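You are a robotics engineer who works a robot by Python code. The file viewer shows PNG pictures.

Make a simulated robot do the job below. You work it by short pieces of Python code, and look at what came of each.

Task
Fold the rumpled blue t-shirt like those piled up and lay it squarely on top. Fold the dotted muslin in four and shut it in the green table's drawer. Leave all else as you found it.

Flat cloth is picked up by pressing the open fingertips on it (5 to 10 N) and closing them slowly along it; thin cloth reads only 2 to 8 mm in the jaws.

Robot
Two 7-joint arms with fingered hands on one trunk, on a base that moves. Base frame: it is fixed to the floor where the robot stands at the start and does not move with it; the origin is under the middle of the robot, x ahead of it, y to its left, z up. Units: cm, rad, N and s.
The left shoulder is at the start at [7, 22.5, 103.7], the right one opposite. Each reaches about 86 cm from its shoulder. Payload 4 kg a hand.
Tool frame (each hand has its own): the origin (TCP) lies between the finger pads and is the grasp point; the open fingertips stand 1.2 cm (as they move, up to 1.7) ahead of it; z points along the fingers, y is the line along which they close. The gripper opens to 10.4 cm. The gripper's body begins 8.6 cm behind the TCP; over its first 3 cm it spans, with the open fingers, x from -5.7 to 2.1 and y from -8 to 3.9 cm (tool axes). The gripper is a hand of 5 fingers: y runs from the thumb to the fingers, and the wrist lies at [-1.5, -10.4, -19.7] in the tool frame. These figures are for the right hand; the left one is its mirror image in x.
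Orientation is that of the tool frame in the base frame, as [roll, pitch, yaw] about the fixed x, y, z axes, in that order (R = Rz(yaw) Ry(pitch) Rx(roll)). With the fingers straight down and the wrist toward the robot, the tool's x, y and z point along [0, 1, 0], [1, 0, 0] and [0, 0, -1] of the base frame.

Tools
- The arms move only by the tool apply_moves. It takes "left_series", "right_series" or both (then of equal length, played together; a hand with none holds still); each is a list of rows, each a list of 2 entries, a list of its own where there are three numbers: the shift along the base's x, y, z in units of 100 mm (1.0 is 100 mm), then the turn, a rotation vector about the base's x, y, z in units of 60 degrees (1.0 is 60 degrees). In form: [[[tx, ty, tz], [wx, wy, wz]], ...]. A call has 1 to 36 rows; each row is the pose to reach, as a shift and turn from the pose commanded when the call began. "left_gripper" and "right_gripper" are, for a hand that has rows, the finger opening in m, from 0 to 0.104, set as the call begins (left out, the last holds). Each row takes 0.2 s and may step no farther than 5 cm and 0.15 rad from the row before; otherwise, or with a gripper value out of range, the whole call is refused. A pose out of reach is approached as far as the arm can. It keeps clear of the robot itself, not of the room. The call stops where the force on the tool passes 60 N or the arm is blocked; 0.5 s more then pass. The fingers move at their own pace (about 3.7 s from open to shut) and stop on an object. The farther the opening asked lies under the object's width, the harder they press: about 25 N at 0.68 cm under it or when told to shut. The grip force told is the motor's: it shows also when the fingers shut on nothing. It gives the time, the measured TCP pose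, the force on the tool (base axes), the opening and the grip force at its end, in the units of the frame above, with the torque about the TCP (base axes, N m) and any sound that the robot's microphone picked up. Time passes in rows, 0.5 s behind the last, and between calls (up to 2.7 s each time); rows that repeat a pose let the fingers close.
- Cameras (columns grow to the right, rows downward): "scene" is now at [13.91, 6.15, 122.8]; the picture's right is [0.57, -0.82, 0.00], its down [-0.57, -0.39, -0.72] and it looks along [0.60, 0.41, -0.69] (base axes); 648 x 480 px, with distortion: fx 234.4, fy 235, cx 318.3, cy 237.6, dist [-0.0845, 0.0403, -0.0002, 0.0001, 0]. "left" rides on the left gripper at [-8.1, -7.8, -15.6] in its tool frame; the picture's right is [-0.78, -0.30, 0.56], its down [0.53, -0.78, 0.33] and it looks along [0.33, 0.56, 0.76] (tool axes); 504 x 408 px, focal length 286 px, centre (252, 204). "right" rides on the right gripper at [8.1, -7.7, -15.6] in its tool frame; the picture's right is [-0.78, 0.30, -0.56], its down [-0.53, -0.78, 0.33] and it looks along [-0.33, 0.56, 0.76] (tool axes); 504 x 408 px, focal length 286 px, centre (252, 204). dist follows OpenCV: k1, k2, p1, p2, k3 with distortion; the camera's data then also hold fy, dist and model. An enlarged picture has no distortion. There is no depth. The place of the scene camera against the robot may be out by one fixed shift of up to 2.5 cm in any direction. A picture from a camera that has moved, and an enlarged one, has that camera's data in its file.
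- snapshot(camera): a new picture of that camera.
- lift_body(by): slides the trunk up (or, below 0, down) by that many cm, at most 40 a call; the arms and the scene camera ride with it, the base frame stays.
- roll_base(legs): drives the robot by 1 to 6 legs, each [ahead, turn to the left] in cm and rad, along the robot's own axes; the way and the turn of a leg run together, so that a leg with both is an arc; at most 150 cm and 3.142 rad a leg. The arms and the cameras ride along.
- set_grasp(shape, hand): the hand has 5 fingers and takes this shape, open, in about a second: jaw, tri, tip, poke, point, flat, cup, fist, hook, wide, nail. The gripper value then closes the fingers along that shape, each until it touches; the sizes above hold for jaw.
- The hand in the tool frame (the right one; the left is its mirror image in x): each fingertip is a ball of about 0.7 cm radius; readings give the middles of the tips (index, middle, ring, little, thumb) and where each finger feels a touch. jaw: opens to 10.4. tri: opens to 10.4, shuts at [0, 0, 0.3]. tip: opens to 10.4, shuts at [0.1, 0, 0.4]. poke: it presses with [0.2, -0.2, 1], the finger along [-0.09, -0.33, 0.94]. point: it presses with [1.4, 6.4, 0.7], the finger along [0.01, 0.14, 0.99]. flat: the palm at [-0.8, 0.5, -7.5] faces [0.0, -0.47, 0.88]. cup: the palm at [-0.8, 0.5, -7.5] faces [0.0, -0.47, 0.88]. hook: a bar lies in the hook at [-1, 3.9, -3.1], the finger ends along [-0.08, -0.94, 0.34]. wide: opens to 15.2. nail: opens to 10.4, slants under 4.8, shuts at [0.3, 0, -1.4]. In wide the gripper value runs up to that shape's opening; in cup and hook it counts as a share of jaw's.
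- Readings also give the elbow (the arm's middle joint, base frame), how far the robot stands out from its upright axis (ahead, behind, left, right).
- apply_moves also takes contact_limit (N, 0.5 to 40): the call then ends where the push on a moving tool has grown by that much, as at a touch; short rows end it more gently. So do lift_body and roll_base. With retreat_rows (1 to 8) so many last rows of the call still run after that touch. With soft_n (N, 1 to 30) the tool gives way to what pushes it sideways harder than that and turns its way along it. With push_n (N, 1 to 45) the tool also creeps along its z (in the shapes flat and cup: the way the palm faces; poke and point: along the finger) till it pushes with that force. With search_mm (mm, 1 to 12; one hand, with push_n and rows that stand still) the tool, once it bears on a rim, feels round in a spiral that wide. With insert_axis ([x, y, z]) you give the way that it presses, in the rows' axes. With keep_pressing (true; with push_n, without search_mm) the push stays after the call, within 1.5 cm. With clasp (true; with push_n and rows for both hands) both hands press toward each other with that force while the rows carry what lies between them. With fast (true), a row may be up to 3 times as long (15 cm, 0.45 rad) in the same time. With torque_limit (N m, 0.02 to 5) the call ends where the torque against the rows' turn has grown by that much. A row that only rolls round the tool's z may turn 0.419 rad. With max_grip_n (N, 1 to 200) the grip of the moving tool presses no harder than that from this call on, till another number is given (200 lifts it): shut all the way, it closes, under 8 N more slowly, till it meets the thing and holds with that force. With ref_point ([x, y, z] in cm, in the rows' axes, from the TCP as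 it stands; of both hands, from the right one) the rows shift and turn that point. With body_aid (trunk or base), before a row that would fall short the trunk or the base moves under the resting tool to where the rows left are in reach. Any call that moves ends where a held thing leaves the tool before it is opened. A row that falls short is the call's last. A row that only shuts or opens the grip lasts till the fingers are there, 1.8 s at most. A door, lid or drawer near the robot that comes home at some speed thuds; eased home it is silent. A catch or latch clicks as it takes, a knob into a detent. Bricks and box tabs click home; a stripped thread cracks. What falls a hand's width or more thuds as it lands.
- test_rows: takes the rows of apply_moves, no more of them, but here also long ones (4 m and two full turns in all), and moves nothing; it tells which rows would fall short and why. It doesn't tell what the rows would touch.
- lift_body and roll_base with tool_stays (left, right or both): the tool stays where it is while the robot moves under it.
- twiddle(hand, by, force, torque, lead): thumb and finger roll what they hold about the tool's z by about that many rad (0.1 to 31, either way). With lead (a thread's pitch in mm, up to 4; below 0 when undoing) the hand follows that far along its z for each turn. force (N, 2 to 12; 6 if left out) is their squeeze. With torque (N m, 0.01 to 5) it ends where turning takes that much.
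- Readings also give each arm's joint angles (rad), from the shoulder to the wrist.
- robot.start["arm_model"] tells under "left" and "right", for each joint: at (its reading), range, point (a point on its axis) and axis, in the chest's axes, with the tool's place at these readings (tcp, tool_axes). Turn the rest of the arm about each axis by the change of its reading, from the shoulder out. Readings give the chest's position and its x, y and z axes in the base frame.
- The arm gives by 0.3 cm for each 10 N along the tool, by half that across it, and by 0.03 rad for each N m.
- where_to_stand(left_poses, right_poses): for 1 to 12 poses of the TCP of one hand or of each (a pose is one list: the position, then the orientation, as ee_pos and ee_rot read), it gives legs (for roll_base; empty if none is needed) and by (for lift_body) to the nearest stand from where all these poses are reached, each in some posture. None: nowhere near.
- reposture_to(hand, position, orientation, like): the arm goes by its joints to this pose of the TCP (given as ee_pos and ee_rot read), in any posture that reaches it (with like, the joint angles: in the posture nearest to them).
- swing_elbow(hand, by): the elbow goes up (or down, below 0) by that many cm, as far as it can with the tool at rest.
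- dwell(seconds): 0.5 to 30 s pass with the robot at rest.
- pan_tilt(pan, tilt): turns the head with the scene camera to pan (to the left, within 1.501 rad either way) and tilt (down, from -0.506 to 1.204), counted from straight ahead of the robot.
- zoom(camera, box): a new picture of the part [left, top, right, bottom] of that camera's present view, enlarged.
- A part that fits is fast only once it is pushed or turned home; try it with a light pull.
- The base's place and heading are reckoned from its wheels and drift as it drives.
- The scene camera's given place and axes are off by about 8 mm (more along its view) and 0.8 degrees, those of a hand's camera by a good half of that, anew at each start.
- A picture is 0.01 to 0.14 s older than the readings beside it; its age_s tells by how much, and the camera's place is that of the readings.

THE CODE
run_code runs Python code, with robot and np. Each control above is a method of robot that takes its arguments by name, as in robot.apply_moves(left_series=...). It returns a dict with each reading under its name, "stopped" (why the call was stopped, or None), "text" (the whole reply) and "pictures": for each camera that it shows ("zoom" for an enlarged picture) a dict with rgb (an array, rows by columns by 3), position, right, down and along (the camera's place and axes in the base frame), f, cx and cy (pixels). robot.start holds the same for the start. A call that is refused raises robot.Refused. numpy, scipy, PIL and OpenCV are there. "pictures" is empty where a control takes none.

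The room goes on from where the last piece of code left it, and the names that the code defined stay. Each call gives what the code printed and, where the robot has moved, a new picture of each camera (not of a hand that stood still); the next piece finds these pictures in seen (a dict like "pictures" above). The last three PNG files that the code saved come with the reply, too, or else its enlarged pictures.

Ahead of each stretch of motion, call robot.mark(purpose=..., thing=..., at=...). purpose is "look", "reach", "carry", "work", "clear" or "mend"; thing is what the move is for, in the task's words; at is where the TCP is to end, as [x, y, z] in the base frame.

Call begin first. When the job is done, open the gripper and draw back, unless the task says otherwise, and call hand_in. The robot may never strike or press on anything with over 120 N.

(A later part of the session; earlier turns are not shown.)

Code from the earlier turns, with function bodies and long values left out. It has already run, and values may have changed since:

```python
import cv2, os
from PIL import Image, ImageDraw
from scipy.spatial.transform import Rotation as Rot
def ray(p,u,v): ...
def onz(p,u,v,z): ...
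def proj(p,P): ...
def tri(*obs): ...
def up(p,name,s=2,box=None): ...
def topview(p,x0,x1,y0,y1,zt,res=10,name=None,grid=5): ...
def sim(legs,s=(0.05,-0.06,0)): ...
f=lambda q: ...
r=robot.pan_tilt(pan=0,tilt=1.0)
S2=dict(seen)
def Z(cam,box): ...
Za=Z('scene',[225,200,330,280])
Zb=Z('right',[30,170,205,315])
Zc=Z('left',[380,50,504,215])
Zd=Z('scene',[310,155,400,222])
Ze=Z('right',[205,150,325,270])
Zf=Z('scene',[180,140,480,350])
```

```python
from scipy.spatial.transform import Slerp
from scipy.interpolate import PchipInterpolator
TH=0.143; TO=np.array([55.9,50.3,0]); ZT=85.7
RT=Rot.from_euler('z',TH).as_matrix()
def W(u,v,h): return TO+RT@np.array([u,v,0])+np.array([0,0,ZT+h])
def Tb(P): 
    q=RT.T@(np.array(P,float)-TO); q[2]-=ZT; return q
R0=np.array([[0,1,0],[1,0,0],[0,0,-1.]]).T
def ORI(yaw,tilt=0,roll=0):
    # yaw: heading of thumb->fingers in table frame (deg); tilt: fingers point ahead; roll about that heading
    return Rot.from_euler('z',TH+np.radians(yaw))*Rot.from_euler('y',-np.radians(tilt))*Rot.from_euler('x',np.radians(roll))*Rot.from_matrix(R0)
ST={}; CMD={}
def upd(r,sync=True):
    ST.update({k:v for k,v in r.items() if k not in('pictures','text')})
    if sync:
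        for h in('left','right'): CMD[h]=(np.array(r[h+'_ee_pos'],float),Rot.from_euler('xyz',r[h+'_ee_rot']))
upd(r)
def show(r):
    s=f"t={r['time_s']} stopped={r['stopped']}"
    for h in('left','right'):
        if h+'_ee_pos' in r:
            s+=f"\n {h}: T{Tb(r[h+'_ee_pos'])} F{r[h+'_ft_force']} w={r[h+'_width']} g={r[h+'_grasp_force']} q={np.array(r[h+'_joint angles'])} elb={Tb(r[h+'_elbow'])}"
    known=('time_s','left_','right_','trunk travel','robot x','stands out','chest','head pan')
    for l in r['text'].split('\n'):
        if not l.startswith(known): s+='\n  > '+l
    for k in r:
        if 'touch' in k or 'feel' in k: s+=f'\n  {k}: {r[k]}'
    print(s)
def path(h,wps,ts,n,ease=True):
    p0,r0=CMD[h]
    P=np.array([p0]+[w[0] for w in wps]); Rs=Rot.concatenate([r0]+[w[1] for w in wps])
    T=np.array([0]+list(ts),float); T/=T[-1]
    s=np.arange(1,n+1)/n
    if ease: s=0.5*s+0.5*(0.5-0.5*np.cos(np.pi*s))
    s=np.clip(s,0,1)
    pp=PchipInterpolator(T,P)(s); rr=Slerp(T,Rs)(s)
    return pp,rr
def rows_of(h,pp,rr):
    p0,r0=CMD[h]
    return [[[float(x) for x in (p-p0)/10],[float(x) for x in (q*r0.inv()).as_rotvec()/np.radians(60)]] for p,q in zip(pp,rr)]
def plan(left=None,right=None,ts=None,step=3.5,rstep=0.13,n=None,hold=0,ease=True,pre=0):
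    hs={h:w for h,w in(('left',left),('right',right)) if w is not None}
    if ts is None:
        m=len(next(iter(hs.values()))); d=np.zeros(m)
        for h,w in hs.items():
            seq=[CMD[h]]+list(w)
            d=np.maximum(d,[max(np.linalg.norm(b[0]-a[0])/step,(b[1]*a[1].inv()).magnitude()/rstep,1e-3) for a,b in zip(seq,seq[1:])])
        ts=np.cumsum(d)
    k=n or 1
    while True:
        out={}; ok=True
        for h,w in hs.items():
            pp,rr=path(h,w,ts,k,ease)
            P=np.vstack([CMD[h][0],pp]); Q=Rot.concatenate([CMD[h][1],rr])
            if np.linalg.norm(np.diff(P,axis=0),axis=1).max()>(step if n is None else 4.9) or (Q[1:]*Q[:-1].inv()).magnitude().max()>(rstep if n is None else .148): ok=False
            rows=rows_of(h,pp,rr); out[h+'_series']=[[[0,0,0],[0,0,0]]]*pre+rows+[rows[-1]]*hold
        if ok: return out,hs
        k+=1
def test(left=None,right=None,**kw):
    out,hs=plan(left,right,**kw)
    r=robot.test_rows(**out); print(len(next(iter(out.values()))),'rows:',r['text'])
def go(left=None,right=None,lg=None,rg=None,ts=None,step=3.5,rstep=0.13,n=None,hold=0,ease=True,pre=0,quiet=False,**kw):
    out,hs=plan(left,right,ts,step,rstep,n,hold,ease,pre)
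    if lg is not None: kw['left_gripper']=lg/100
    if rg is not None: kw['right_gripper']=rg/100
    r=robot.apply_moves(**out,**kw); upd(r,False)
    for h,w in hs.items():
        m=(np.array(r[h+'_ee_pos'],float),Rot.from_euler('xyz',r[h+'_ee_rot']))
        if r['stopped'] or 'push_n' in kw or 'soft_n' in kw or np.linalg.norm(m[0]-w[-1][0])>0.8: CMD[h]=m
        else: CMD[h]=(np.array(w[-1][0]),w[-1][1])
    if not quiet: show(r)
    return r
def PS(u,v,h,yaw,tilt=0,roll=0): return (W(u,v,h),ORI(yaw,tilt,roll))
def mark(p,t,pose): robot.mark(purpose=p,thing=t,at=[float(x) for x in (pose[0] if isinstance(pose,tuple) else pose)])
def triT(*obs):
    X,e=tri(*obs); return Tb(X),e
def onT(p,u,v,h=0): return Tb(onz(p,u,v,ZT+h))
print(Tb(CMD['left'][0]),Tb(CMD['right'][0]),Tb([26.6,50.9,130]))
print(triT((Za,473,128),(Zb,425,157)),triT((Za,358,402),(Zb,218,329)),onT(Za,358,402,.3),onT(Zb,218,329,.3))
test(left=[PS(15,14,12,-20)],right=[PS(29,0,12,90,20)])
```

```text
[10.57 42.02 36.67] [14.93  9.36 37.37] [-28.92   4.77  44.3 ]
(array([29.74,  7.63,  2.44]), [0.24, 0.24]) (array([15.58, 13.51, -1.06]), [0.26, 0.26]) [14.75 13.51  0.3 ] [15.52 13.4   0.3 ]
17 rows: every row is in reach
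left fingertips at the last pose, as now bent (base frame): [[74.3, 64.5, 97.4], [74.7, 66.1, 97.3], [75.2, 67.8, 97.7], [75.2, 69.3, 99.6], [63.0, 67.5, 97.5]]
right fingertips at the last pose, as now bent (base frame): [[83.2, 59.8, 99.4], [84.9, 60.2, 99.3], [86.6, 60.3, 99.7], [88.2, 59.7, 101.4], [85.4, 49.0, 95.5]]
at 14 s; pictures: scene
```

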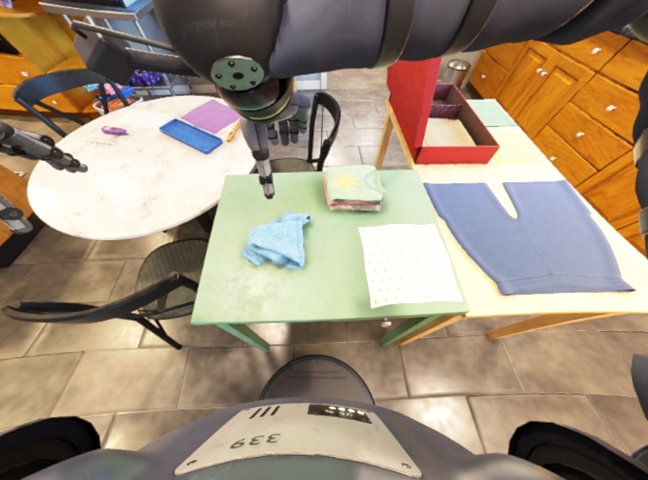

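```python
pl=PS(13.5,13.8,9,-25); pr=PS(28.5,1.5,7,90,25)
mark('reach','blue t-shirt',pl)
r=robot.set_grasp(shape='tip',hand='left'); print(r['left_fingertips'])
r=robot.set_grasp(shape='tip',hand='right'); print(r['right_fingertips']); upd(r)
r=go(left=[PS(11,30,25,-12),pl],right=[PS(22,-2,25,45,12),pr],lg=3.5,rg=4.0,step=3.5,rstep=0.12)
print(r['left_fingertips'],r['right_fingertips'])
```

```text
[[0.09, 5.78, 0.12], [0.86, -0.34, -4.5], [2.58, -0.7, -5.04], [3.73, -0.86, -5.64], [-0.01, -5.87, 0.22]]
[[-0.01, 5.83, 0.18], [-0.84, -0.23, -4.18], [-2.57, -0.83, -5.01], [-3.67, -0.88, -5.5], [0.04, -5.93, 0.13]]
t=18.9 stopped=None
 left: T[10.97 32.26 27.1 ] F[0.5, 0.0, -0.4] w=3.11 g=0.0 q=[-0.32  1.55  0.41  2.51  1.16 -1.2   0.87] elb=[-18.04  59.98  44.5 ]
 right: T[21.88 -2.01 25.31] F[0.4, -0.5, 0.9] w=4.03 g=0.1 q=[ 1.89  0.75 -2.04  2.08 -2.17  0.56 -2.22] elb=[  0.71 -40.01  52.1 ]
  > left hand out of reach, approached as far as the arm can: row 9 (row 9: joint 4 at its end (1 is at the shoulder); short by 2.7 cm and 0.017 rad)
  > left joints allow a turn about the tool's z of: [4.014, 0.0]
  > right joints allow a turn about the tool's z of: [5.76, -0.175]
[[-0.07, 2.44, 0.38], [0.89, -0.39, -4.65], [2.46, -0.74, -5.48], [3.66, -0.81, -6.09], [-0.11, -2.55, 0.36]] [[0.04, 2.73, 0.44], [-0.85, -0.42, -4.76], [-2.47, -0.69, -5.5], [-3.7, -0.78, -6.16], [0.04, -2.79, 0.33]]
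at 19 s; pictures: scene, right, left
```

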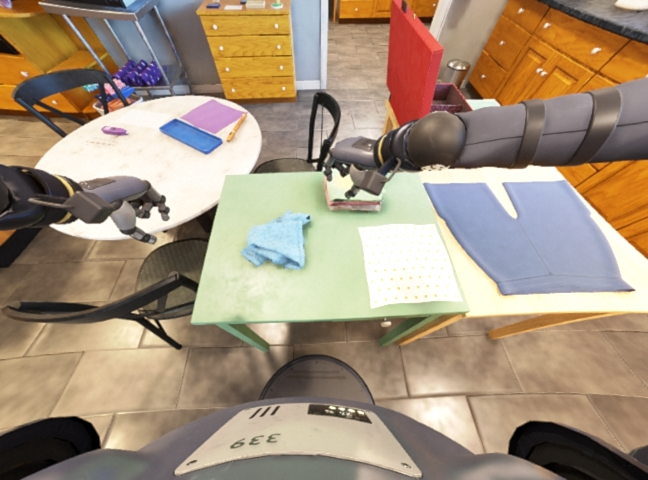

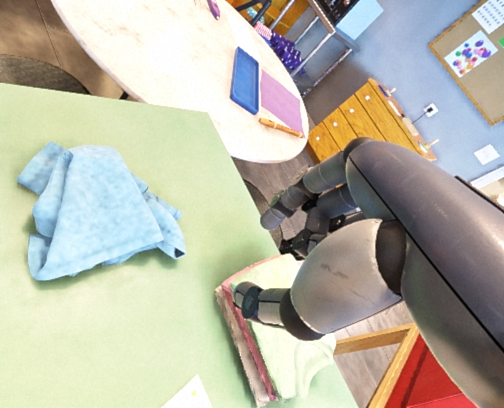

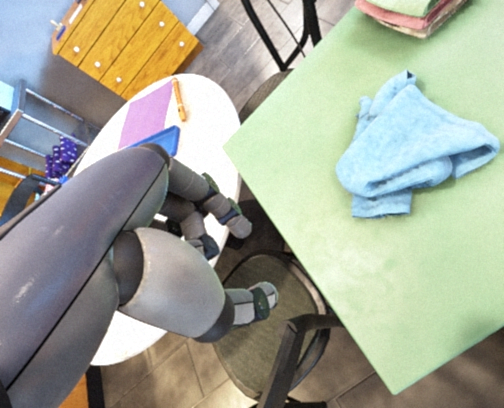

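```python
S3=dict(seen)
Zg=Z('right',[10,125,200,295]); Zh=Z('left',[325,60,504,225])
test(left=[pl],right=[pr])
test(left=[PS(13.5,13.8,9,-25),PS(14,13.6,0,-25),PS(14,15,15,-25),PS(24,20,42,-25,50)],right=[pr,PS(29,8,2,90,25),PS(28,0,15,70,25),PS(24,-2,42,25,50)])
```

```text
10 rows: every row is in reach
left fingertips at the last pose, as now bent (base frame): [[69.6, 65.2, 94.4], [67.2, 66.8, 99.5], [67.4, 68.5, 100.3], [67.6, 69.6, 100.9], [64.9, 66.6, 94.4]]
right fingertips at the last pose, as now bent (base frame): [[83.5, 58.4, 93.5], [85.1, 53.7, 96.8], [86.8, 53.3, 97.4], [88.0, 53.1, 98.0], [84.2, 53.5, 91.2]]
Traceback (most recent call last):
  File "code14", line 5, in <module>
    test(left=[PS(13.5,13.8,9,-25),PS(14,13.6,0,-25),PS(14,15,15,-25),PS(24,20,42,-25,50)],right=[pr,PS(29,8,2,90,25),PS(28,0,15,70,25),PS(24,-2,42,25,50)])
    ~~~~^^^^^^^^^^^^^^^^^^^^^^^^^^^^^^^^^^^^^^^^^^^^^^^^^^^^^^^^^^^^^^^^^^^^^^^^^^^^^^^^^^^^^^^^^^^^^^^^^^^^^^^^^^^^^^^^^^^^^^^^^^^^^^^^^^^^^^^^^^^^^^^^^^^^
  File "code12", line 62, in test
    r=robot.test_rows(**out); print(len(next(iter(out.values()))),'rows:',r['text'])
Refused: the rows must be a list of 1 to 36 entries
at 19 s; pictures: scene, 027_zoom.png, 028_zoom.png
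```

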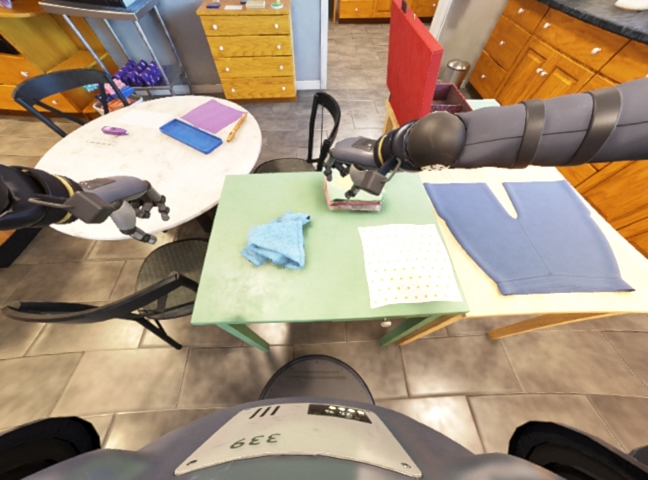

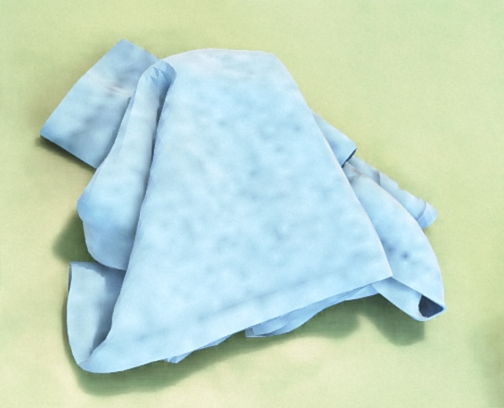

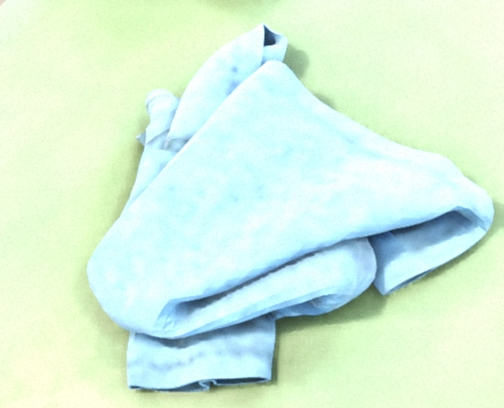

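```python
def testw(left=None,right=None):
    out={}
    for h,w in(('left',left),('right',right)):
        if w is not None: out[h+'_series']=rows_of(h,[x[0] for x in w],[x[1] for x in w])
    r=robot.test_rows(**out); print('\n'.join(l for l in r['text'].split('\n') if 'fingertips at' not in l))
_go=go
def go(left=None,right=None,check=True,**kw):
    if check:
        pk={k:kw[k] for k in('ts','step','rstep','n','hold','ease','pre') if k in kw}
        out,hs=plan(left,right,**pk)
        t=robot.test_rows(**out)['text']
        if not t.startswith('every row is in reach'):
            raise RuntimeError('not moved: '+t)
    return _go(left=left,right=right,**kw)
mark('reach','blue t-shirt',pl)
r=go(left=[pl],right=[pr])
S4=dict(seen)
Zi=Z('right',[100,130,330,330]); Zj=Z('left',[200,150,420,340])
print(r['left_fingertips'],r['right_fingertips'])
```

```text
t=22.1 stopped=None
 left: T[13.59 13.78  9.03] F[-0.4, 0.2, 2.5] w=3.11 g=0.1 q=[ 0.38  0.68 -0.84  2.24  0.37 -1.37  0.67] elb=[-9.23 46.09 20.7 ]
 right: T[28.51  1.5   6.91] F[-1.2, 0.0, 0.4] w=4.03 g=0.0 q=[ 1.52  0.21 -2.54  0.98 -2.54 -0.91 -2.24] elb=[  9.32 -25.08  41.8 ]
  > left joints allow a turn about the tool's z of: [4.014, -1.222]
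  > right joints allow a turn about the tool's z of: [4.014, -0.698]
[[-0.07, 2.44, 0.38], [0.89, -0.39, -4.65], [2.46, -0.74, -5.48], [3.66, -0.81, -6.09], [-0.11, -2.55, 0.36]] [[0.04, 2.73, 0.44], [-0.85, -0.42, -4.76], [-2.47, -0.69, -5.5], [-3.7, -0.78, -6.16], [0.04, -2.79, 0.33]]
at 22 s; pictures: scene, right, left, 033_zoom.png, 034_zoom.png
```

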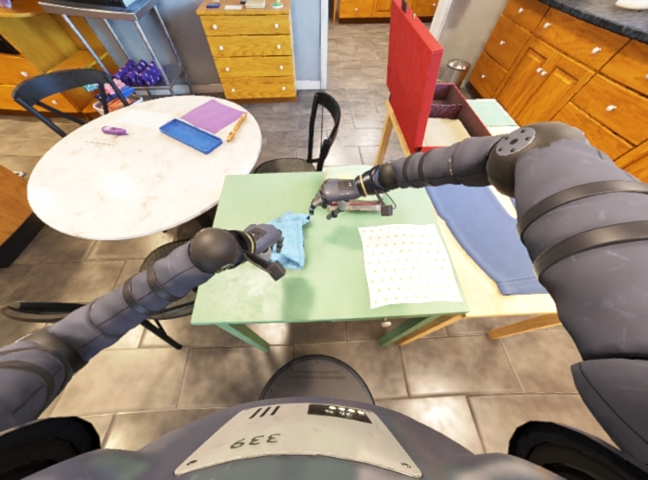

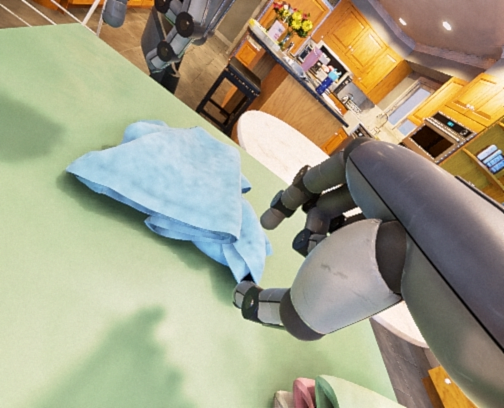

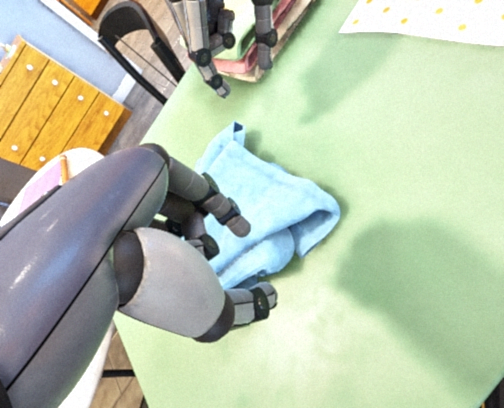

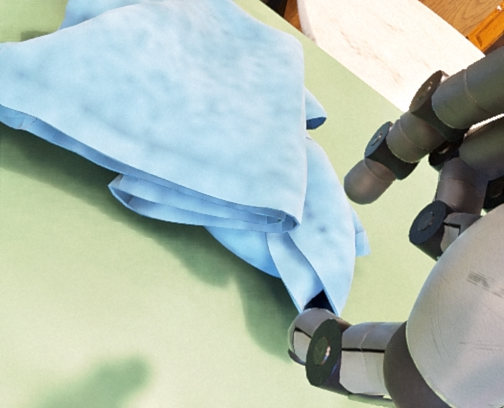

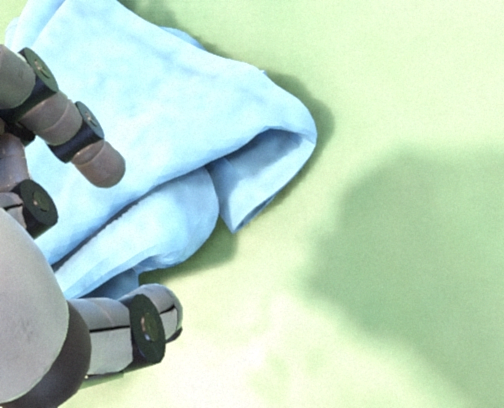

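```python
Zk=Z('right',[135,185,255,280]); Zl=Z('left',[275,185,360,270]); Zm=Z('right',[55,135,165,225])
```

```text
at 22 s; pictures: 036_zoom.png, 037_zoom.png, 038_zoom.png
```

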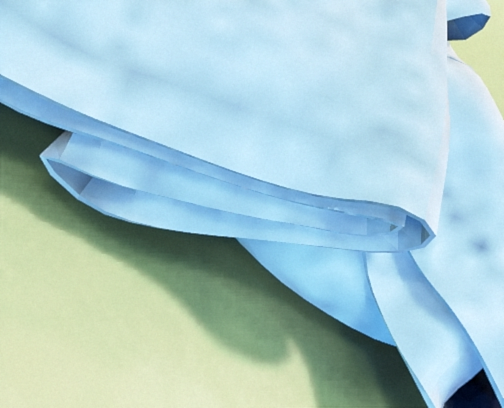

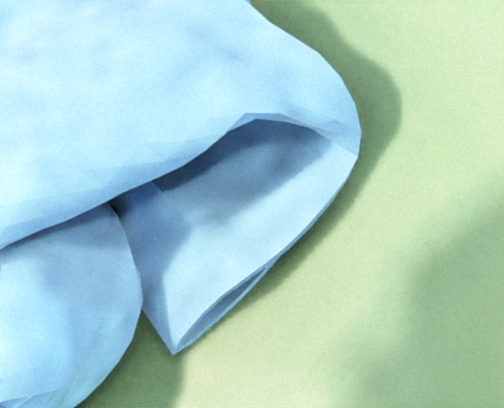

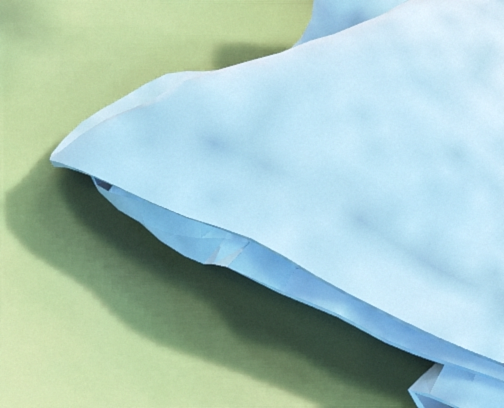

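```python
print('C2',triT((Zl,173,353),(Zh,385,296),(Zg,70,262),(Zb,218,329)))
print('C2 L',triT((Zl,173,353),(Zh,385,296)),'R',triT((Zg,70,262),(Zb,218,329)))
print('fold near',triT((Zl,359,155),(Zm,51,160)))
print('C1 true',triT((Zk,40,157),(Zg,245,331)))
for n,uv in dict(c=(173,353),hem=(280,255),side=(120,210),under=(240,200),bulge=(140,290)).items(): print(n,onT(Zl,*uv,0.6))
```

```text
C2 (array([15.49, 13.2 , -0.4 ]), [0.13, 0.15, 0.07, 0.21])
C2 L (array([15.37, 13.09, -0.35]), [0.01, 0.01]) R (array([15.6 , 13.34, -0.55]), [0.06, 0.06])
fold near (array([14.84,  7.89, -0.47]), [0.11, 0.11])
C1 true (array([22.21,  7.62, -0.67]), [0.02, 0.02])
c [14.9  12.96  0.6 ]
hem [14.33 10.26  0.6 ]
side [17.68 11.43  0.6 ]
under [15.65  9.86  0.6 ]
bulge [16.25 12.43  0.6 ]
at 22 s; pictures: none, as the robot has not moved
```

```python
Zn=Z('left',[190,105,275,175])
print('A top',triT((Zb,37,143),(Zc,319,366),(Zg,123,39),(Zh,131,388)))
print('A low',triT((Zb,91,272),(Zc,471,372),(Zg,39,133),(Zh,271,381)))
print('B U top',triT((Zb,467,141),(Zg,444,307),(Zh,265,25)))
print('B U bot',triT((Zb,458,164),(Zg,425,321),(Zh,288,38)))
print('top corner',triT((Zb,425,157),(Zg,392,277),(Zh,275,60)))
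def tv(p,h=0.0,u0=-5,u1=58,v0=-40,v1=40,res=10,grid=5,pts=None):
    us=u1-(np.arange(int((u1-u0)*res))+.5)/res; vs=v1-(np.arange(int((v1-v0)*res))+.5)/res
    U,V=np.meshgrid(us,vs,indexing='ij')
    P=(np.stack([U.ravel(),V.ravel(),np.zeros(U.size)],-1)@RT.T)+TO+[0,0,ZT+h]
    uv=proj(p,P).reshape(U.shape+(2,)).astype(np.float32)
    im=Image.fromarray(cv2.remap(np.asarray(p['rgb']).astype(np.uint8),uv[...,0],uv[...,1],cv2.INTER_CUBIC))
    d=ImageDraw.Draw(im,'RGBA')
    for u in range(int(np.ceil(u0/grid)*grid),int(u1)+1,grid):
        y=(u1-u)*res; d.line([(0,y),(im.width,y)],fill=(0,0,0,45)); d.text((2,y),str(u),fill=(200,0,0,255))
    for v in range(int(np.ceil(v0/grid)*grid),int(v1)+1,grid):
        x=(v1-v)*res; d.line([(x,0),(x,im.height)],fill=(0,0,0,45)); d.text((x+2,2),str(v),fill=(200,0,0,255))
    for (u,v) in pts or []:
        x=(v1-v)*res;y=(u1-u)*res; d.ellipse([x-3,y-3,x+3,y+3],fill=(255,0,0,255))
    return im
tv(Zb,0.3,10,40,0,32,25).save('t1.png'); tv(Zh,0.3,10,40,0,32,25).save('t2.png')
Image.fromarray(Zn['rgb'].astype(np.uint8)).save('t3.png')
```

```text
A top (array([20.43, 26.29,  0.65]), [0.26, 0.02, 0.1, 0.33])
A low (array([15.53, 20.39,  0.38]), [0.28, 0.12, 0.05, 0.19])
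B U top (array([32.57,  5.04,  2.05]), [0.19, 0.04, 0.21])
B U bot (array([31.19,  4.72,  1.33]), [0.19, 0.23, 0.23])
top corner (array([29.23,  7.36,  3.45]), [0.39, 0.04, 0.38])
at 22 s; pictures: t1.png, t2.png, t3.png
```

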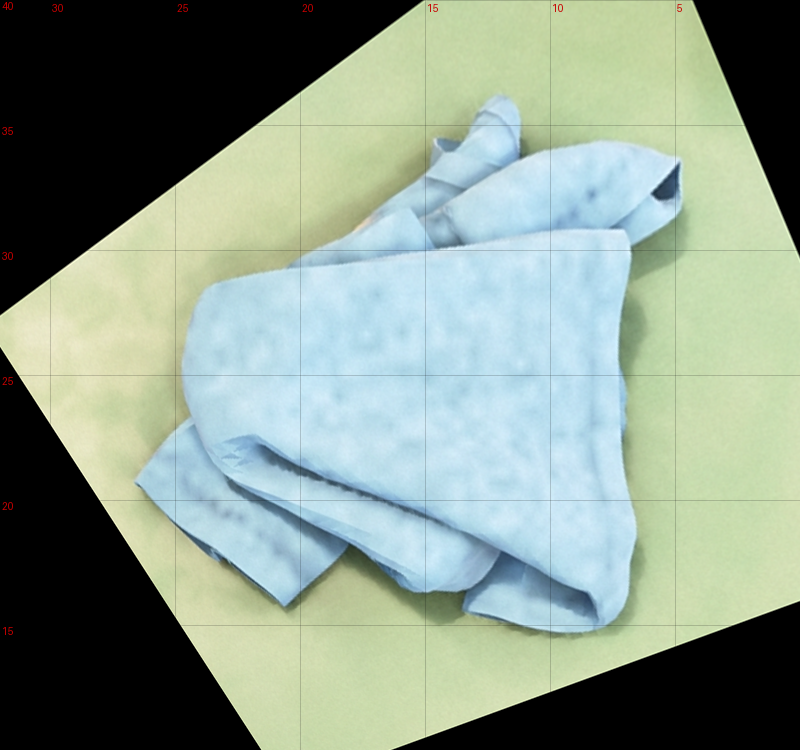

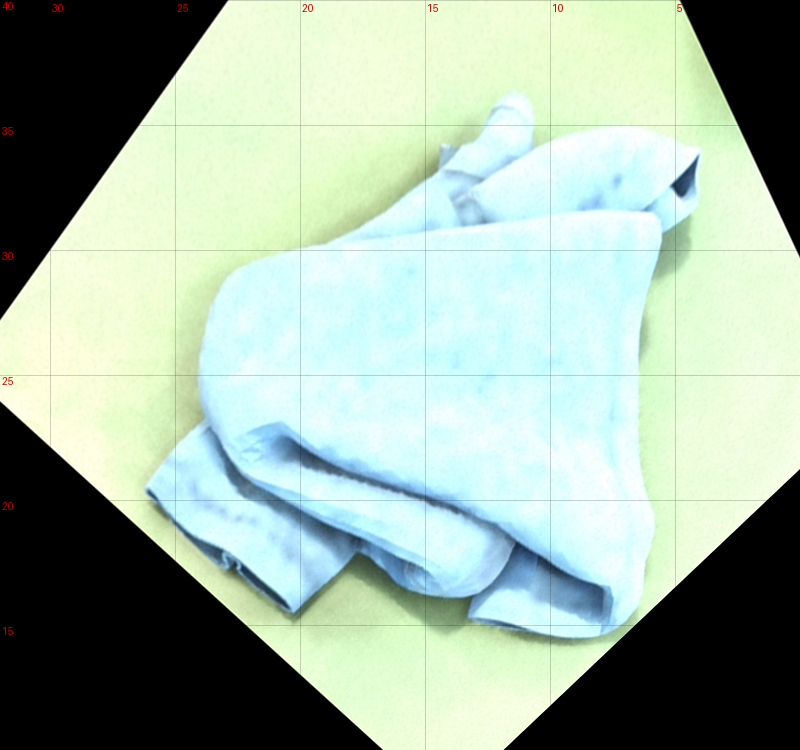

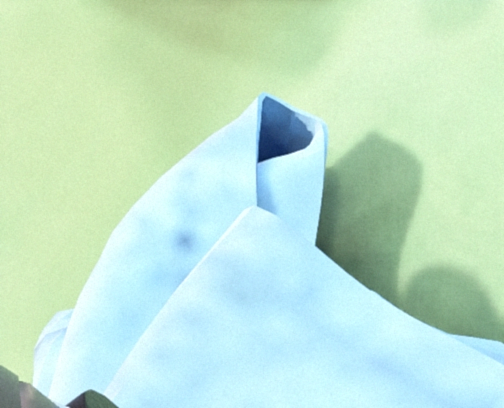

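```python
pA=PS(20.0,23.9,3.6,47); pB=PS(31.8,3.0,3.6,82,35)
mark('reach','blue t-shirt',pA)
r=go(left=[PS(17.5,22,9,15),pA],right=[PS(30.5,2,5.5,86,30),pB],lg=4.4,rg=3.6)
S5=dict(seen)
Zo=Z('right',[160,170,340,330]); Zp=Z('left',[180,170,360,340])
print(r['left_fingertips'],r['right_fingertips'])
```

```text
t=25.4 stopped=None
 left: T[20.01 23.9   3.68] F[0.8, -0.7, 0.5] w=4.03 g=0.0 q=[ 0.31  0.41 -0.67  1.9  -0.14 -1.84  1.44] elb=[-9.72 38.48 16.1 ]
 right: T[31.76  3.01  3.55] F[1.0, -1.8, 0.8] w=3.25 g=0.0 q=[ 1.26  0.18 -2.35  0.65 -2.53 -1.   -2.24] elb=[  7.74 -23.44  33.7 ]
  > left joints allow a turn about the tool's z of: [4.712, -0.698]
  > right joints allow a turn about the tool's z of: [0.873, -0.175]
[[0.01, 2.82, 0.42], [0.89, -0.39, -4.65], [2.46, -0.74, -5.48], [3.66, -0.81, -6.09], [-0.01, -2.99, 0.42]] [[0.03, 2.52, 0.33], [-0.85, -0.42, -4.76], [-2.47, -0.69, -5.5], [-3.66, -0.8, -6.09], [-0.06, -2.61, 0.19]]
at 25 s; pictures: scene, right, left, 042_zoom.png, 043_zoom.png
```

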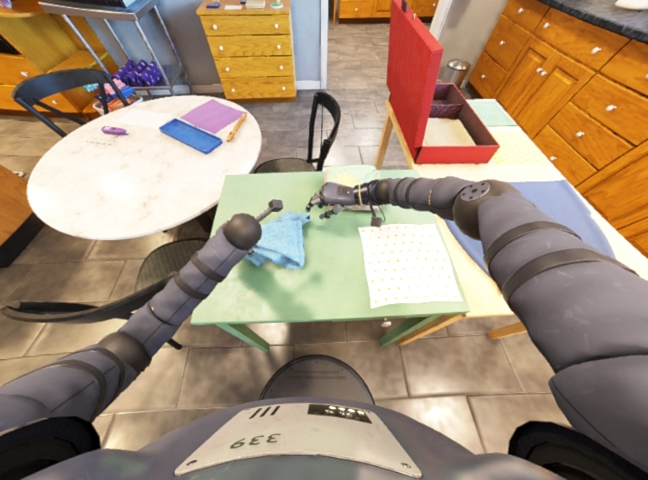

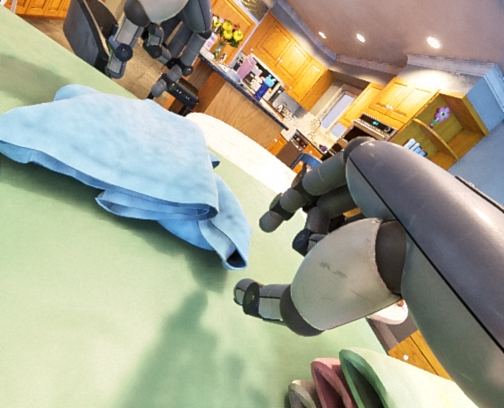

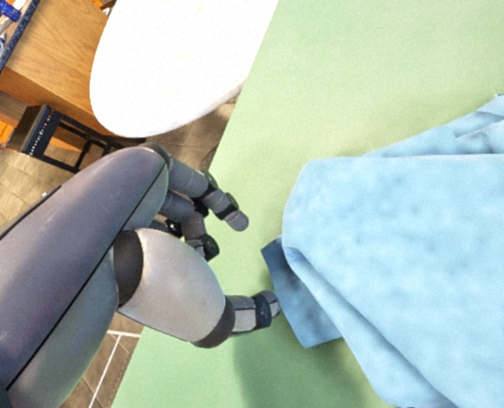

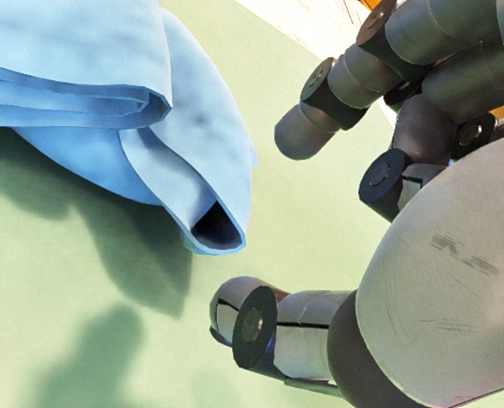

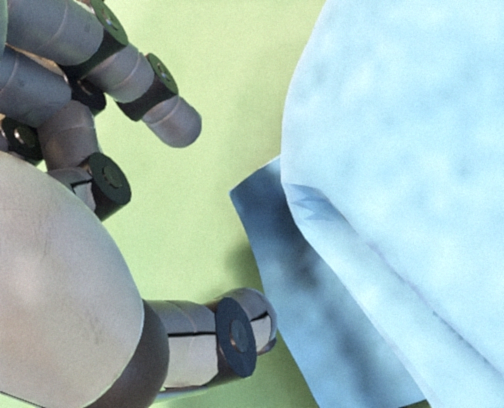

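```python
print('A top',triT((Zp,230,192),(Zh,131,388),(Zc,319,366)), onT(Zp,230,192,0))
print('A low',triT((S5['left'],305,348),(Zh,271,381),(Zc,471,372)), onT(S5['left'],305,348,0))
print('B top',triT((Zo,245,246),(Zg,444,307),(Zb,467,141)),triT((Zo,245,246),(Zn,263,92)))
print('B bot',triT((Zo,190,250),(Zg,425,321),(Zb,458,164)),triT((Zo,190,250),(Zn,326,125)))
def tips(h,pose=None,r=None):
    r=r or ST
    p,q=pose or (np.array(r[h+'_ee_pos']),Rot.from_euler('xyz',r[h+'_ee_rot']))
    return p+q.apply(np.array(r[h+'_fingertips']))
def ov(p,Ps,name,s=1.5):
    im=Image.fromarray(np.asarray(p['rgb']).astype(np.uint8)); im=im.resize((int(im.width*s),int(im.height*s)),Image.LANCZOS); d=ImageDraw.Draw(im)
    for i,(x,y) in enumerate(proj(p,Ps)*s):
        d.ellipse([x-4,y-4,x+4,y+4],outline=(255,0,0),width=2); d.text((x+6,y-6),str(i),fill=(255,0,0))
    im.save(name)
t=tips('left')[[0,4]]; t2=t.copy(); t2[:,2]=ZT-0.2
ov(Zp,np.vstack([t,t2]),'a.png')
t=tips('right')[[0,4]]; pB2=PS(31.9,7.2,2.3,82,35); t2=tips('right',pB2)[[0,4]]
print([Tb(x) for x in t2])
ov(Zo,np.vstack([t,t2,pB2[0]]),'b.png')
```

```text
A top (array([20.57, 26.15, -0.07]), [0.03, 0.13, 0.1]) [20.58 26.14 -0.  ]
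A low (array([14.41, 19.83, -2.4 ]), [3.44, 1.75, 1.71]) [10.15 18.58 -0.  ]
B top (array([33.17,  5.04,  1.44]), [0.32, 0.19, 0.17]) (array([33.29,  4.81,  1.52]), [0.12, 0.12])
B bot (array([31.72,  4.74,  0.73]), [0.22, 0.11, 0.28]) (array([31.86,  4.65,  0.71]), [0.11, 0.11])
[array([32.18,  9.44,  3.48]), array([31.68,  5.18,  0.65])]
at 25 s; pictures: a.png, b.png
```

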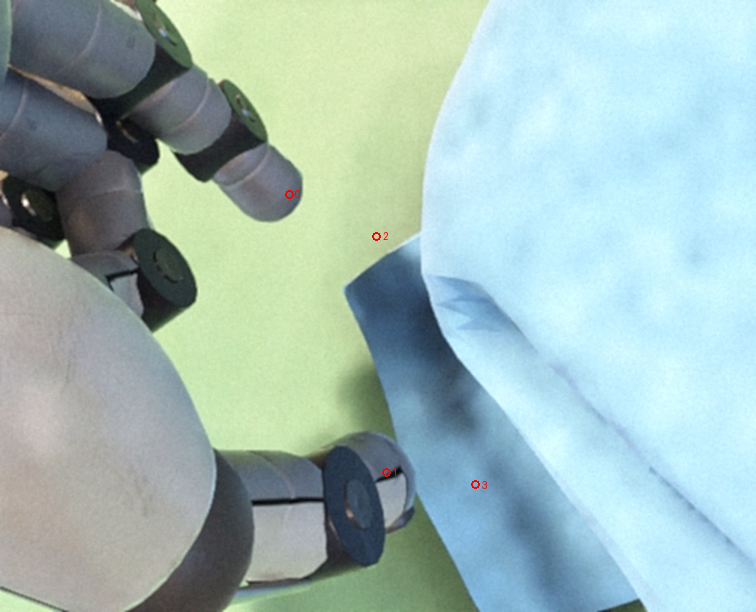

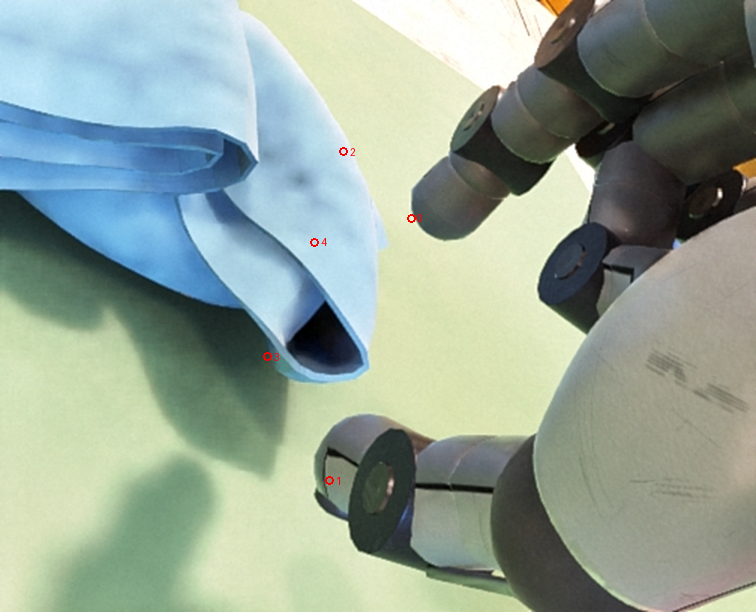

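```python
pA2=PS(20.0,23.3,-0.5,47)
mark('reach','blue t-shirt',W(20,23.3,1))
r=go(left=[PS(19.9,23.5,2.2,47),pA2],step=0.6,ease=False,contact_limit=6)
print(r['text'])
Zp=Z('left',[180,170,360,340])
```

```text
t=27.6 stopped=None
 left: T[20.01 23.29 -0.39] F[-0.6, -0.2, 2.1] w=4.05 g=0.0 q=[ 0.28  0.39 -0.71  1.8  -0.17 -1.74  1.49] elb=[-10.49  37.98  15.6 ]
 right: T[31.77  2.98  3.55] F[0.9, -2.2, 0.6] w=3.25 g=0.1 q=[ 1.26  0.18 -2.35  0.65 -2.53 -1.   -2.24] elb=[  7.74 -23.44  33.7 ]
  > left joints allow a turn about the tool's z of: [4.712, -0.873]
time_s: 27.6
left_ee_pos: [72.39, 76.2, 85.31]
left_ee_rot: [-3.138, 0.0, 2.532]
left_ft_force: [-0.6, -0.2, 2.1]
left_torque: [0.06, 0.07, -0.14]
left_width: 4.05
left_grasp_force: 0.0
left_shape: tip
left_fingertips: [[0.01, 2.82, 0.42], [0.89, -0.39, -4.65], [2.46, -0.74, -5.48], [3.66, -0.81, -6.09], [-0.01, -2.99, 0.42]]
left_joint angles: [0.281, 0.389, -0.707, 1.799, -0.169, -1.737, 1.494]
left_elbow: [40.1, 86.4, 101.3]
right_ee_pos: [86.92, 57.78, 89.25]
right_ee_rot: [2.532, -0.004, -3.132]
right_ft_force: [0.9, -2.2, 0.6]
right_torque: [0.16, -0.15, -0.04]
right_width: 3.25
right_grasp_force: 0.1
right_shape: tip
right_fingertips: [[0.03, 2.52, 0.33], [-0.85, -0.42, -4.76], [-2.47, -0.69, -5.5], [-3.66, -0.8, -6.09], [-0.06, -2.61, 0.19]]
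right_joint angles: [1.26, 0.176, -2.351, 0.649, -2.529, -1.004, -2.239]
right_elbow: [66.9, 28.2, 119.4]
left joints allow a turn about the tool's z of: [4.712, -0.873]
trunk travel left (down, up): [-80.2, 13.8]
robot x, y, heading: [26.59, 50.88, 0.107]
stands out: [67.0, 27.0, 41.0, 35.0]
chest position: [26.61, 50.97, 130.72]
chest axes: [[0.9946, 0.1036, 0.0], [-0.1036, 0.9946, 0.0], [0.0, 0.0, 1.0]]
head pan, tilt: [0.0, 1.0]
at 28 s; pictures: scene, left, 047_zoom.png
```

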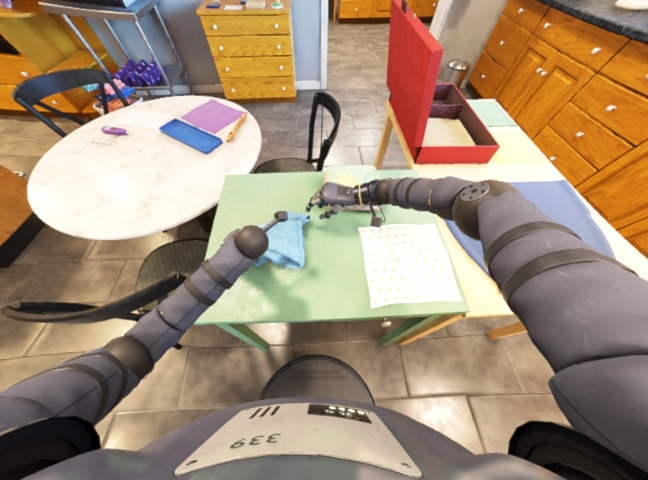

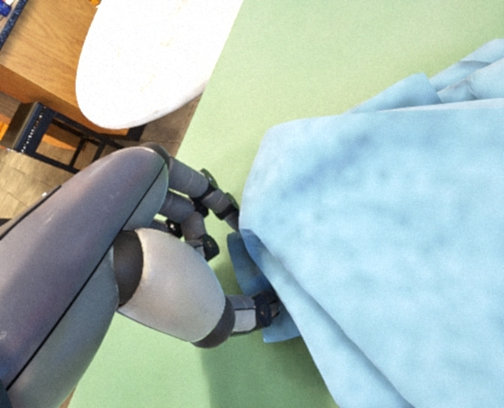

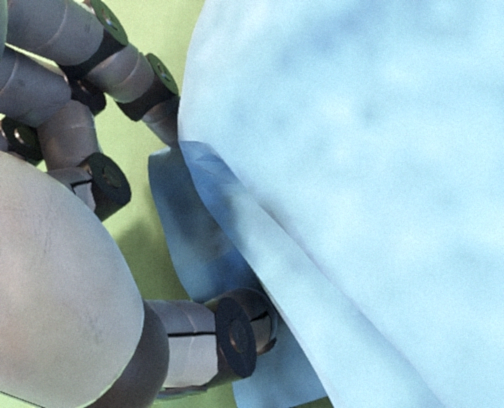

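```python
def still(h,n): return [[[0,0,0],[0,0,0]]]*n
def raw(hs,n,lg=None,rg=None,**kw):
    a={h+'_series':still(h,n) for h in hs}
    if lg is not None: a['left_gripper']=lg/100
    if rg is not None: a['right_gripper']=rg/100
    r=robot.apply_moves(**a,**kw); upd(r,False)
    if 'push_n' in kw or r['stopped']:
        for h in hs: CMD[h]=(np.array(r[h+'_ee_pos'],float),Rot.from_euler('xyz',r[h+'_ee_rot']))
    show(r); return r
mark('work','blue t-shirt',W(20,23.3,-1))
r=raw(['left'],6,push_n=6)
Zp=Z('left',[180,170,360,340])
```

```text
t=29.3 stopped=None
 left: T[20.08 23.24 -0.45] F[-0.1, -0.1, 6.8] w=4.49 g=0.0 q=[ 0.28  0.39 -0.7   1.8  -0.17 -1.73  1.49] elb=[-10.49  37.98  15.6 ]
 right: T[31.73  2.97  3.57] F[0.1, -2.2, 0.9] w=3.25 g=0.0 q=[ 1.26  0.18 -2.35  0.65 -2.53 -1.   -2.24] elb=[  7.74 -23.44  33.7 ]
  > left joints allow a turn about the tool's z of: [4.712, -0.873]
at 29 s; pictures: scene, left, 050_zoom.png
```

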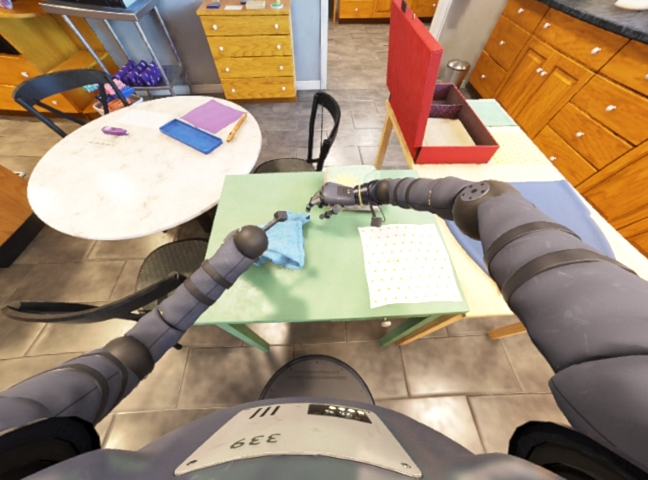

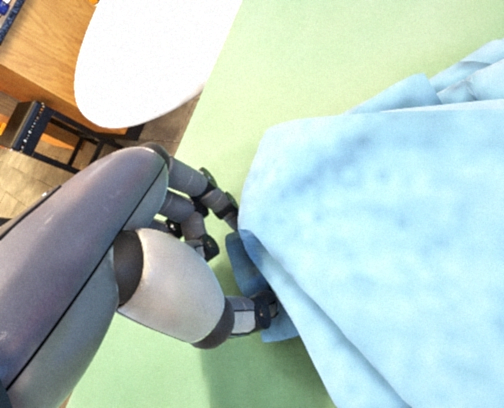

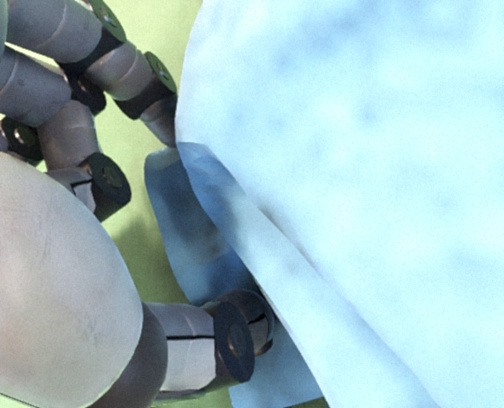

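```python
ZT=84.2
r=raw(['left'],5,lg=0,push_n=6)
print(r['left_fingertips'])
Zp=Z('left',[180,170,360,340])
pB2=PS(31.7,7.6,3.1,82,35)
mark('reach','blue t-shirt',pB2)
r=go(right=[PS(31.3,4.5,3.3,82,35),pB2],step=1.2)
Zo=Z('right',[160,170,340,330])
```

```text
t=32.8 stopped=None
 left: T[20.03 23.2   1.09] F[-0.9, -2.6, 5.2] w=0.0 g=25.1 q=[ 0.28  0.39 -0.7   1.8  -0.17 -1.73  1.49] elb=[-10.51  37.88  17.1 ]
 right: T[31.72  2.95  5.08] F[0.1, -1.6, 0.6] w=3.25 g=0.1 q=[ 1.26  0.18 -2.35  0.65 -2.53 -1.   -2.24] elb=[  7.74 -23.44  35.2 ]
  > left joints allow a turn about the tool's z of: [4.712, -0.873]
[[-0.18, 0.47, 0.41], [0.91, -0.23, -5.84], [2.54, -0.54, -6.52], [3.7, -0.65, -6.98], [-0.01, -1.11, 0.43]]
t=35.1 stopped=None
 left: T[20.03 23.2   1.09] F[-0.8, -2.7, 5.5] w=0.0 g=25.1 q=[ 0.28  0.39 -0.7   1.8  -0.17 -1.73  1.49] elb=[-10.51  37.88  17.1 ]
 right: T[31.7   7.61  3.11] F[0.6, -1.5, 1.2] w=3.25 g=0.2 q=[ 1.17  0.04 -2.35  0.47 -2.53 -1.01 -2.2 ] elb=[  7.08 -18.9   32.4 ]
  > right joints allow a turn about the tool's z of: [0.873, 0.0]
at 35 s; pictures: scene, right, left, 053_zoom.png, 056_zoom.png
```

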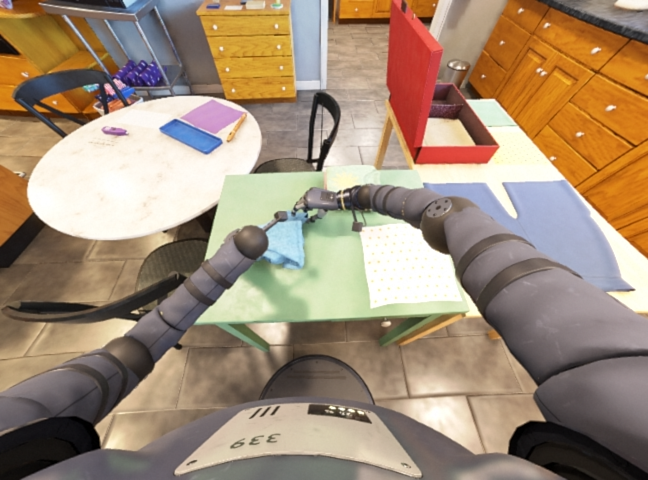

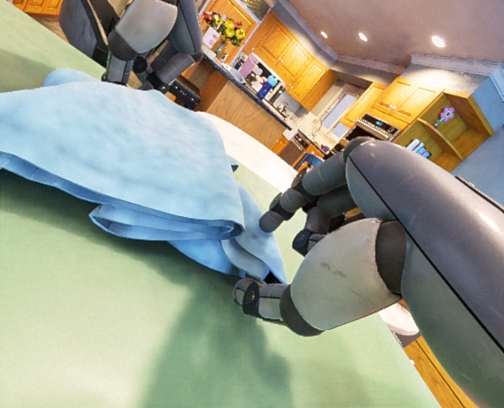

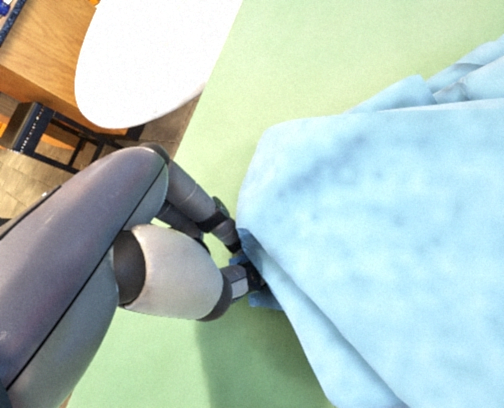

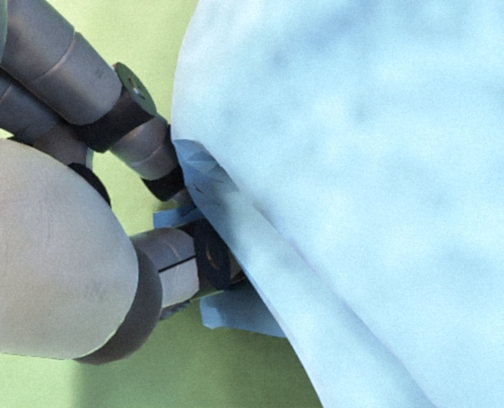

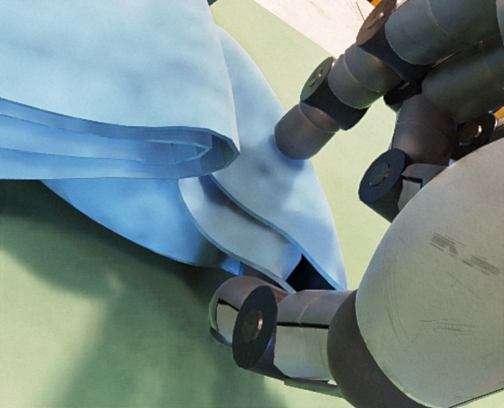

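```python
mark('work','blue t-shirt',pB2)
r=raw(['right'],3,rg=0)
print(r['right_fingertips'])
L1=PS(20,28,17,25); R1=PS(30,0,18,82,30)
testw(left=[L1,PS(24,35,42,-10)],right=[R1,PS(24,-8,42,75,30)])
mark('work','blue t-shirt',L1)
r=go(left=[PS(19.3,24.6,4,47),L1],right=[PS(32,6,6,82,35),R1],step=2.2)
```

```text
t=37.6 stopped=None
 left: T[20.03 23.2   1.09] F[-0.8, -2.7, 5.3] w=0.0 g=24.7 q=[ 0.28  0.39 -0.7   1.8  -0.17 -1.73  1.49] elb=[-10.51  37.88  17.1 ]
 right: T[31.69  7.61  3.09] F[0.6, -1.5, 1.2] w=0.0 g=24.9 q=[ 1.17  0.04 -2.34  0.47 -2.53 -1.01 -2.2 ] elb=[  7.08 -18.9   32.4 ]
  > right joints allow a turn about the tool's z of: [0.873, 0.0]
[[0.09, 0.56, 0.49], [-0.91, -0.26, -5.56], [-2.45, -0.65, -6.29], [-3.54, -0.7, -6.94], [0.04, -0.71, 0.44]]
every row is in reach
t=40.3 stopped=None
 left: T[20.01 28.12 16.71] F[0.5, -1.8, 0.1] w=0.0 g=25.0 q=[ 0.39  0.65 -0.5   2.2   0.22 -1.84  1.08] elb=[-8.45 45.87 22.4 ]
 right: T[30.03 -0.05 17.96] F[-0.1, -0.1, -0.6] w=0.0 g=24.3 q=[ 1.69  0.41 -2.41  1.24 -2.58 -0.78 -2.15] elb=[  7.46 -30.98  48.8 ]
  > left joints allow a turn about the tool's z of: [4.363, -0.175]
  > right joints allow a turn about the tool's z of: [6.283, -1.047]
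at 40 s; pictures: scene, right, left
```

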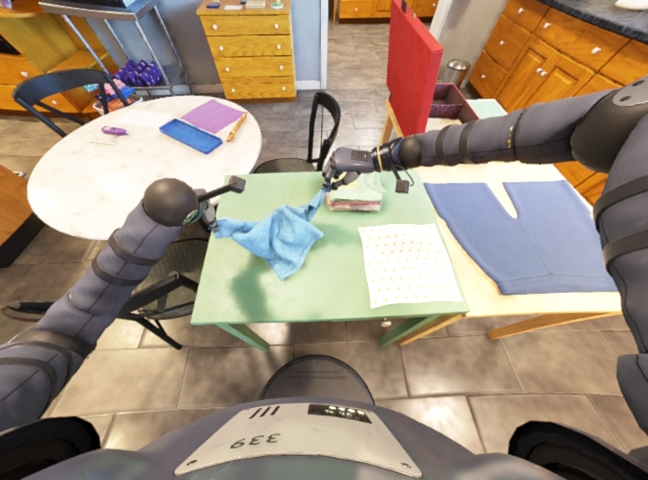

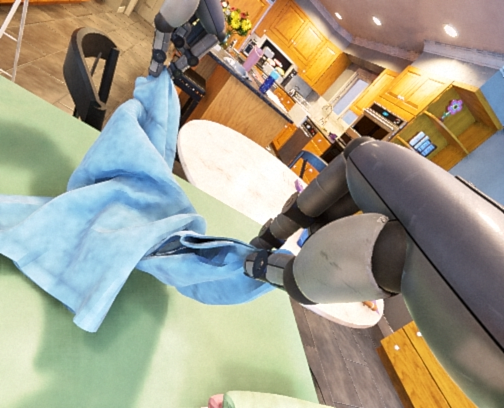

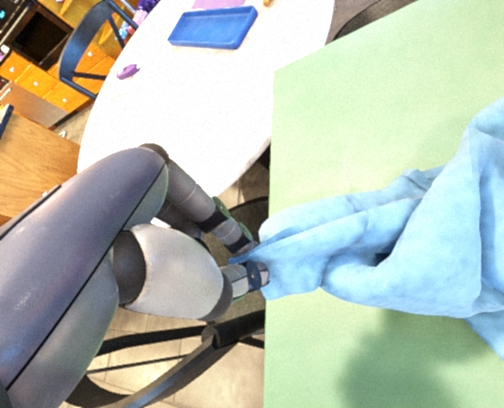

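```python
L2=PS(24,33,42,-5); R2=PS(26,-6,42,80,30)
mark('work','blue t-shirt',L2)
r=go(left=[L2],right=[R2],step=3.5)
```

```text
t=43.5 stopped=None
 left: T[24.04 33.12 41.67] F[-0.1, 0.1, -1.1] w=0.0 g=25.3 q=[ 1.18  0.98 -0.54  1.97  1.15 -1.8   0.62] elb=[-1.55 53.06 40.6 ]
 right: T[26.04 -5.94 41.98] F[0.5, -0.6, -1.0] w=0.0 g=24.1 q=[ 2.35  0.6  -2.57  1.57 -2.66 -0.86 -1.76] elb=[ -2.42 -36.43  64.7 ]
  > left joints allow a turn about the tool's z of: [2.793, -2.618]
  > right joints allow a turn about the tool's z of: [0.698, -1.047]
at 44 s; pictures: scene, right, left
```

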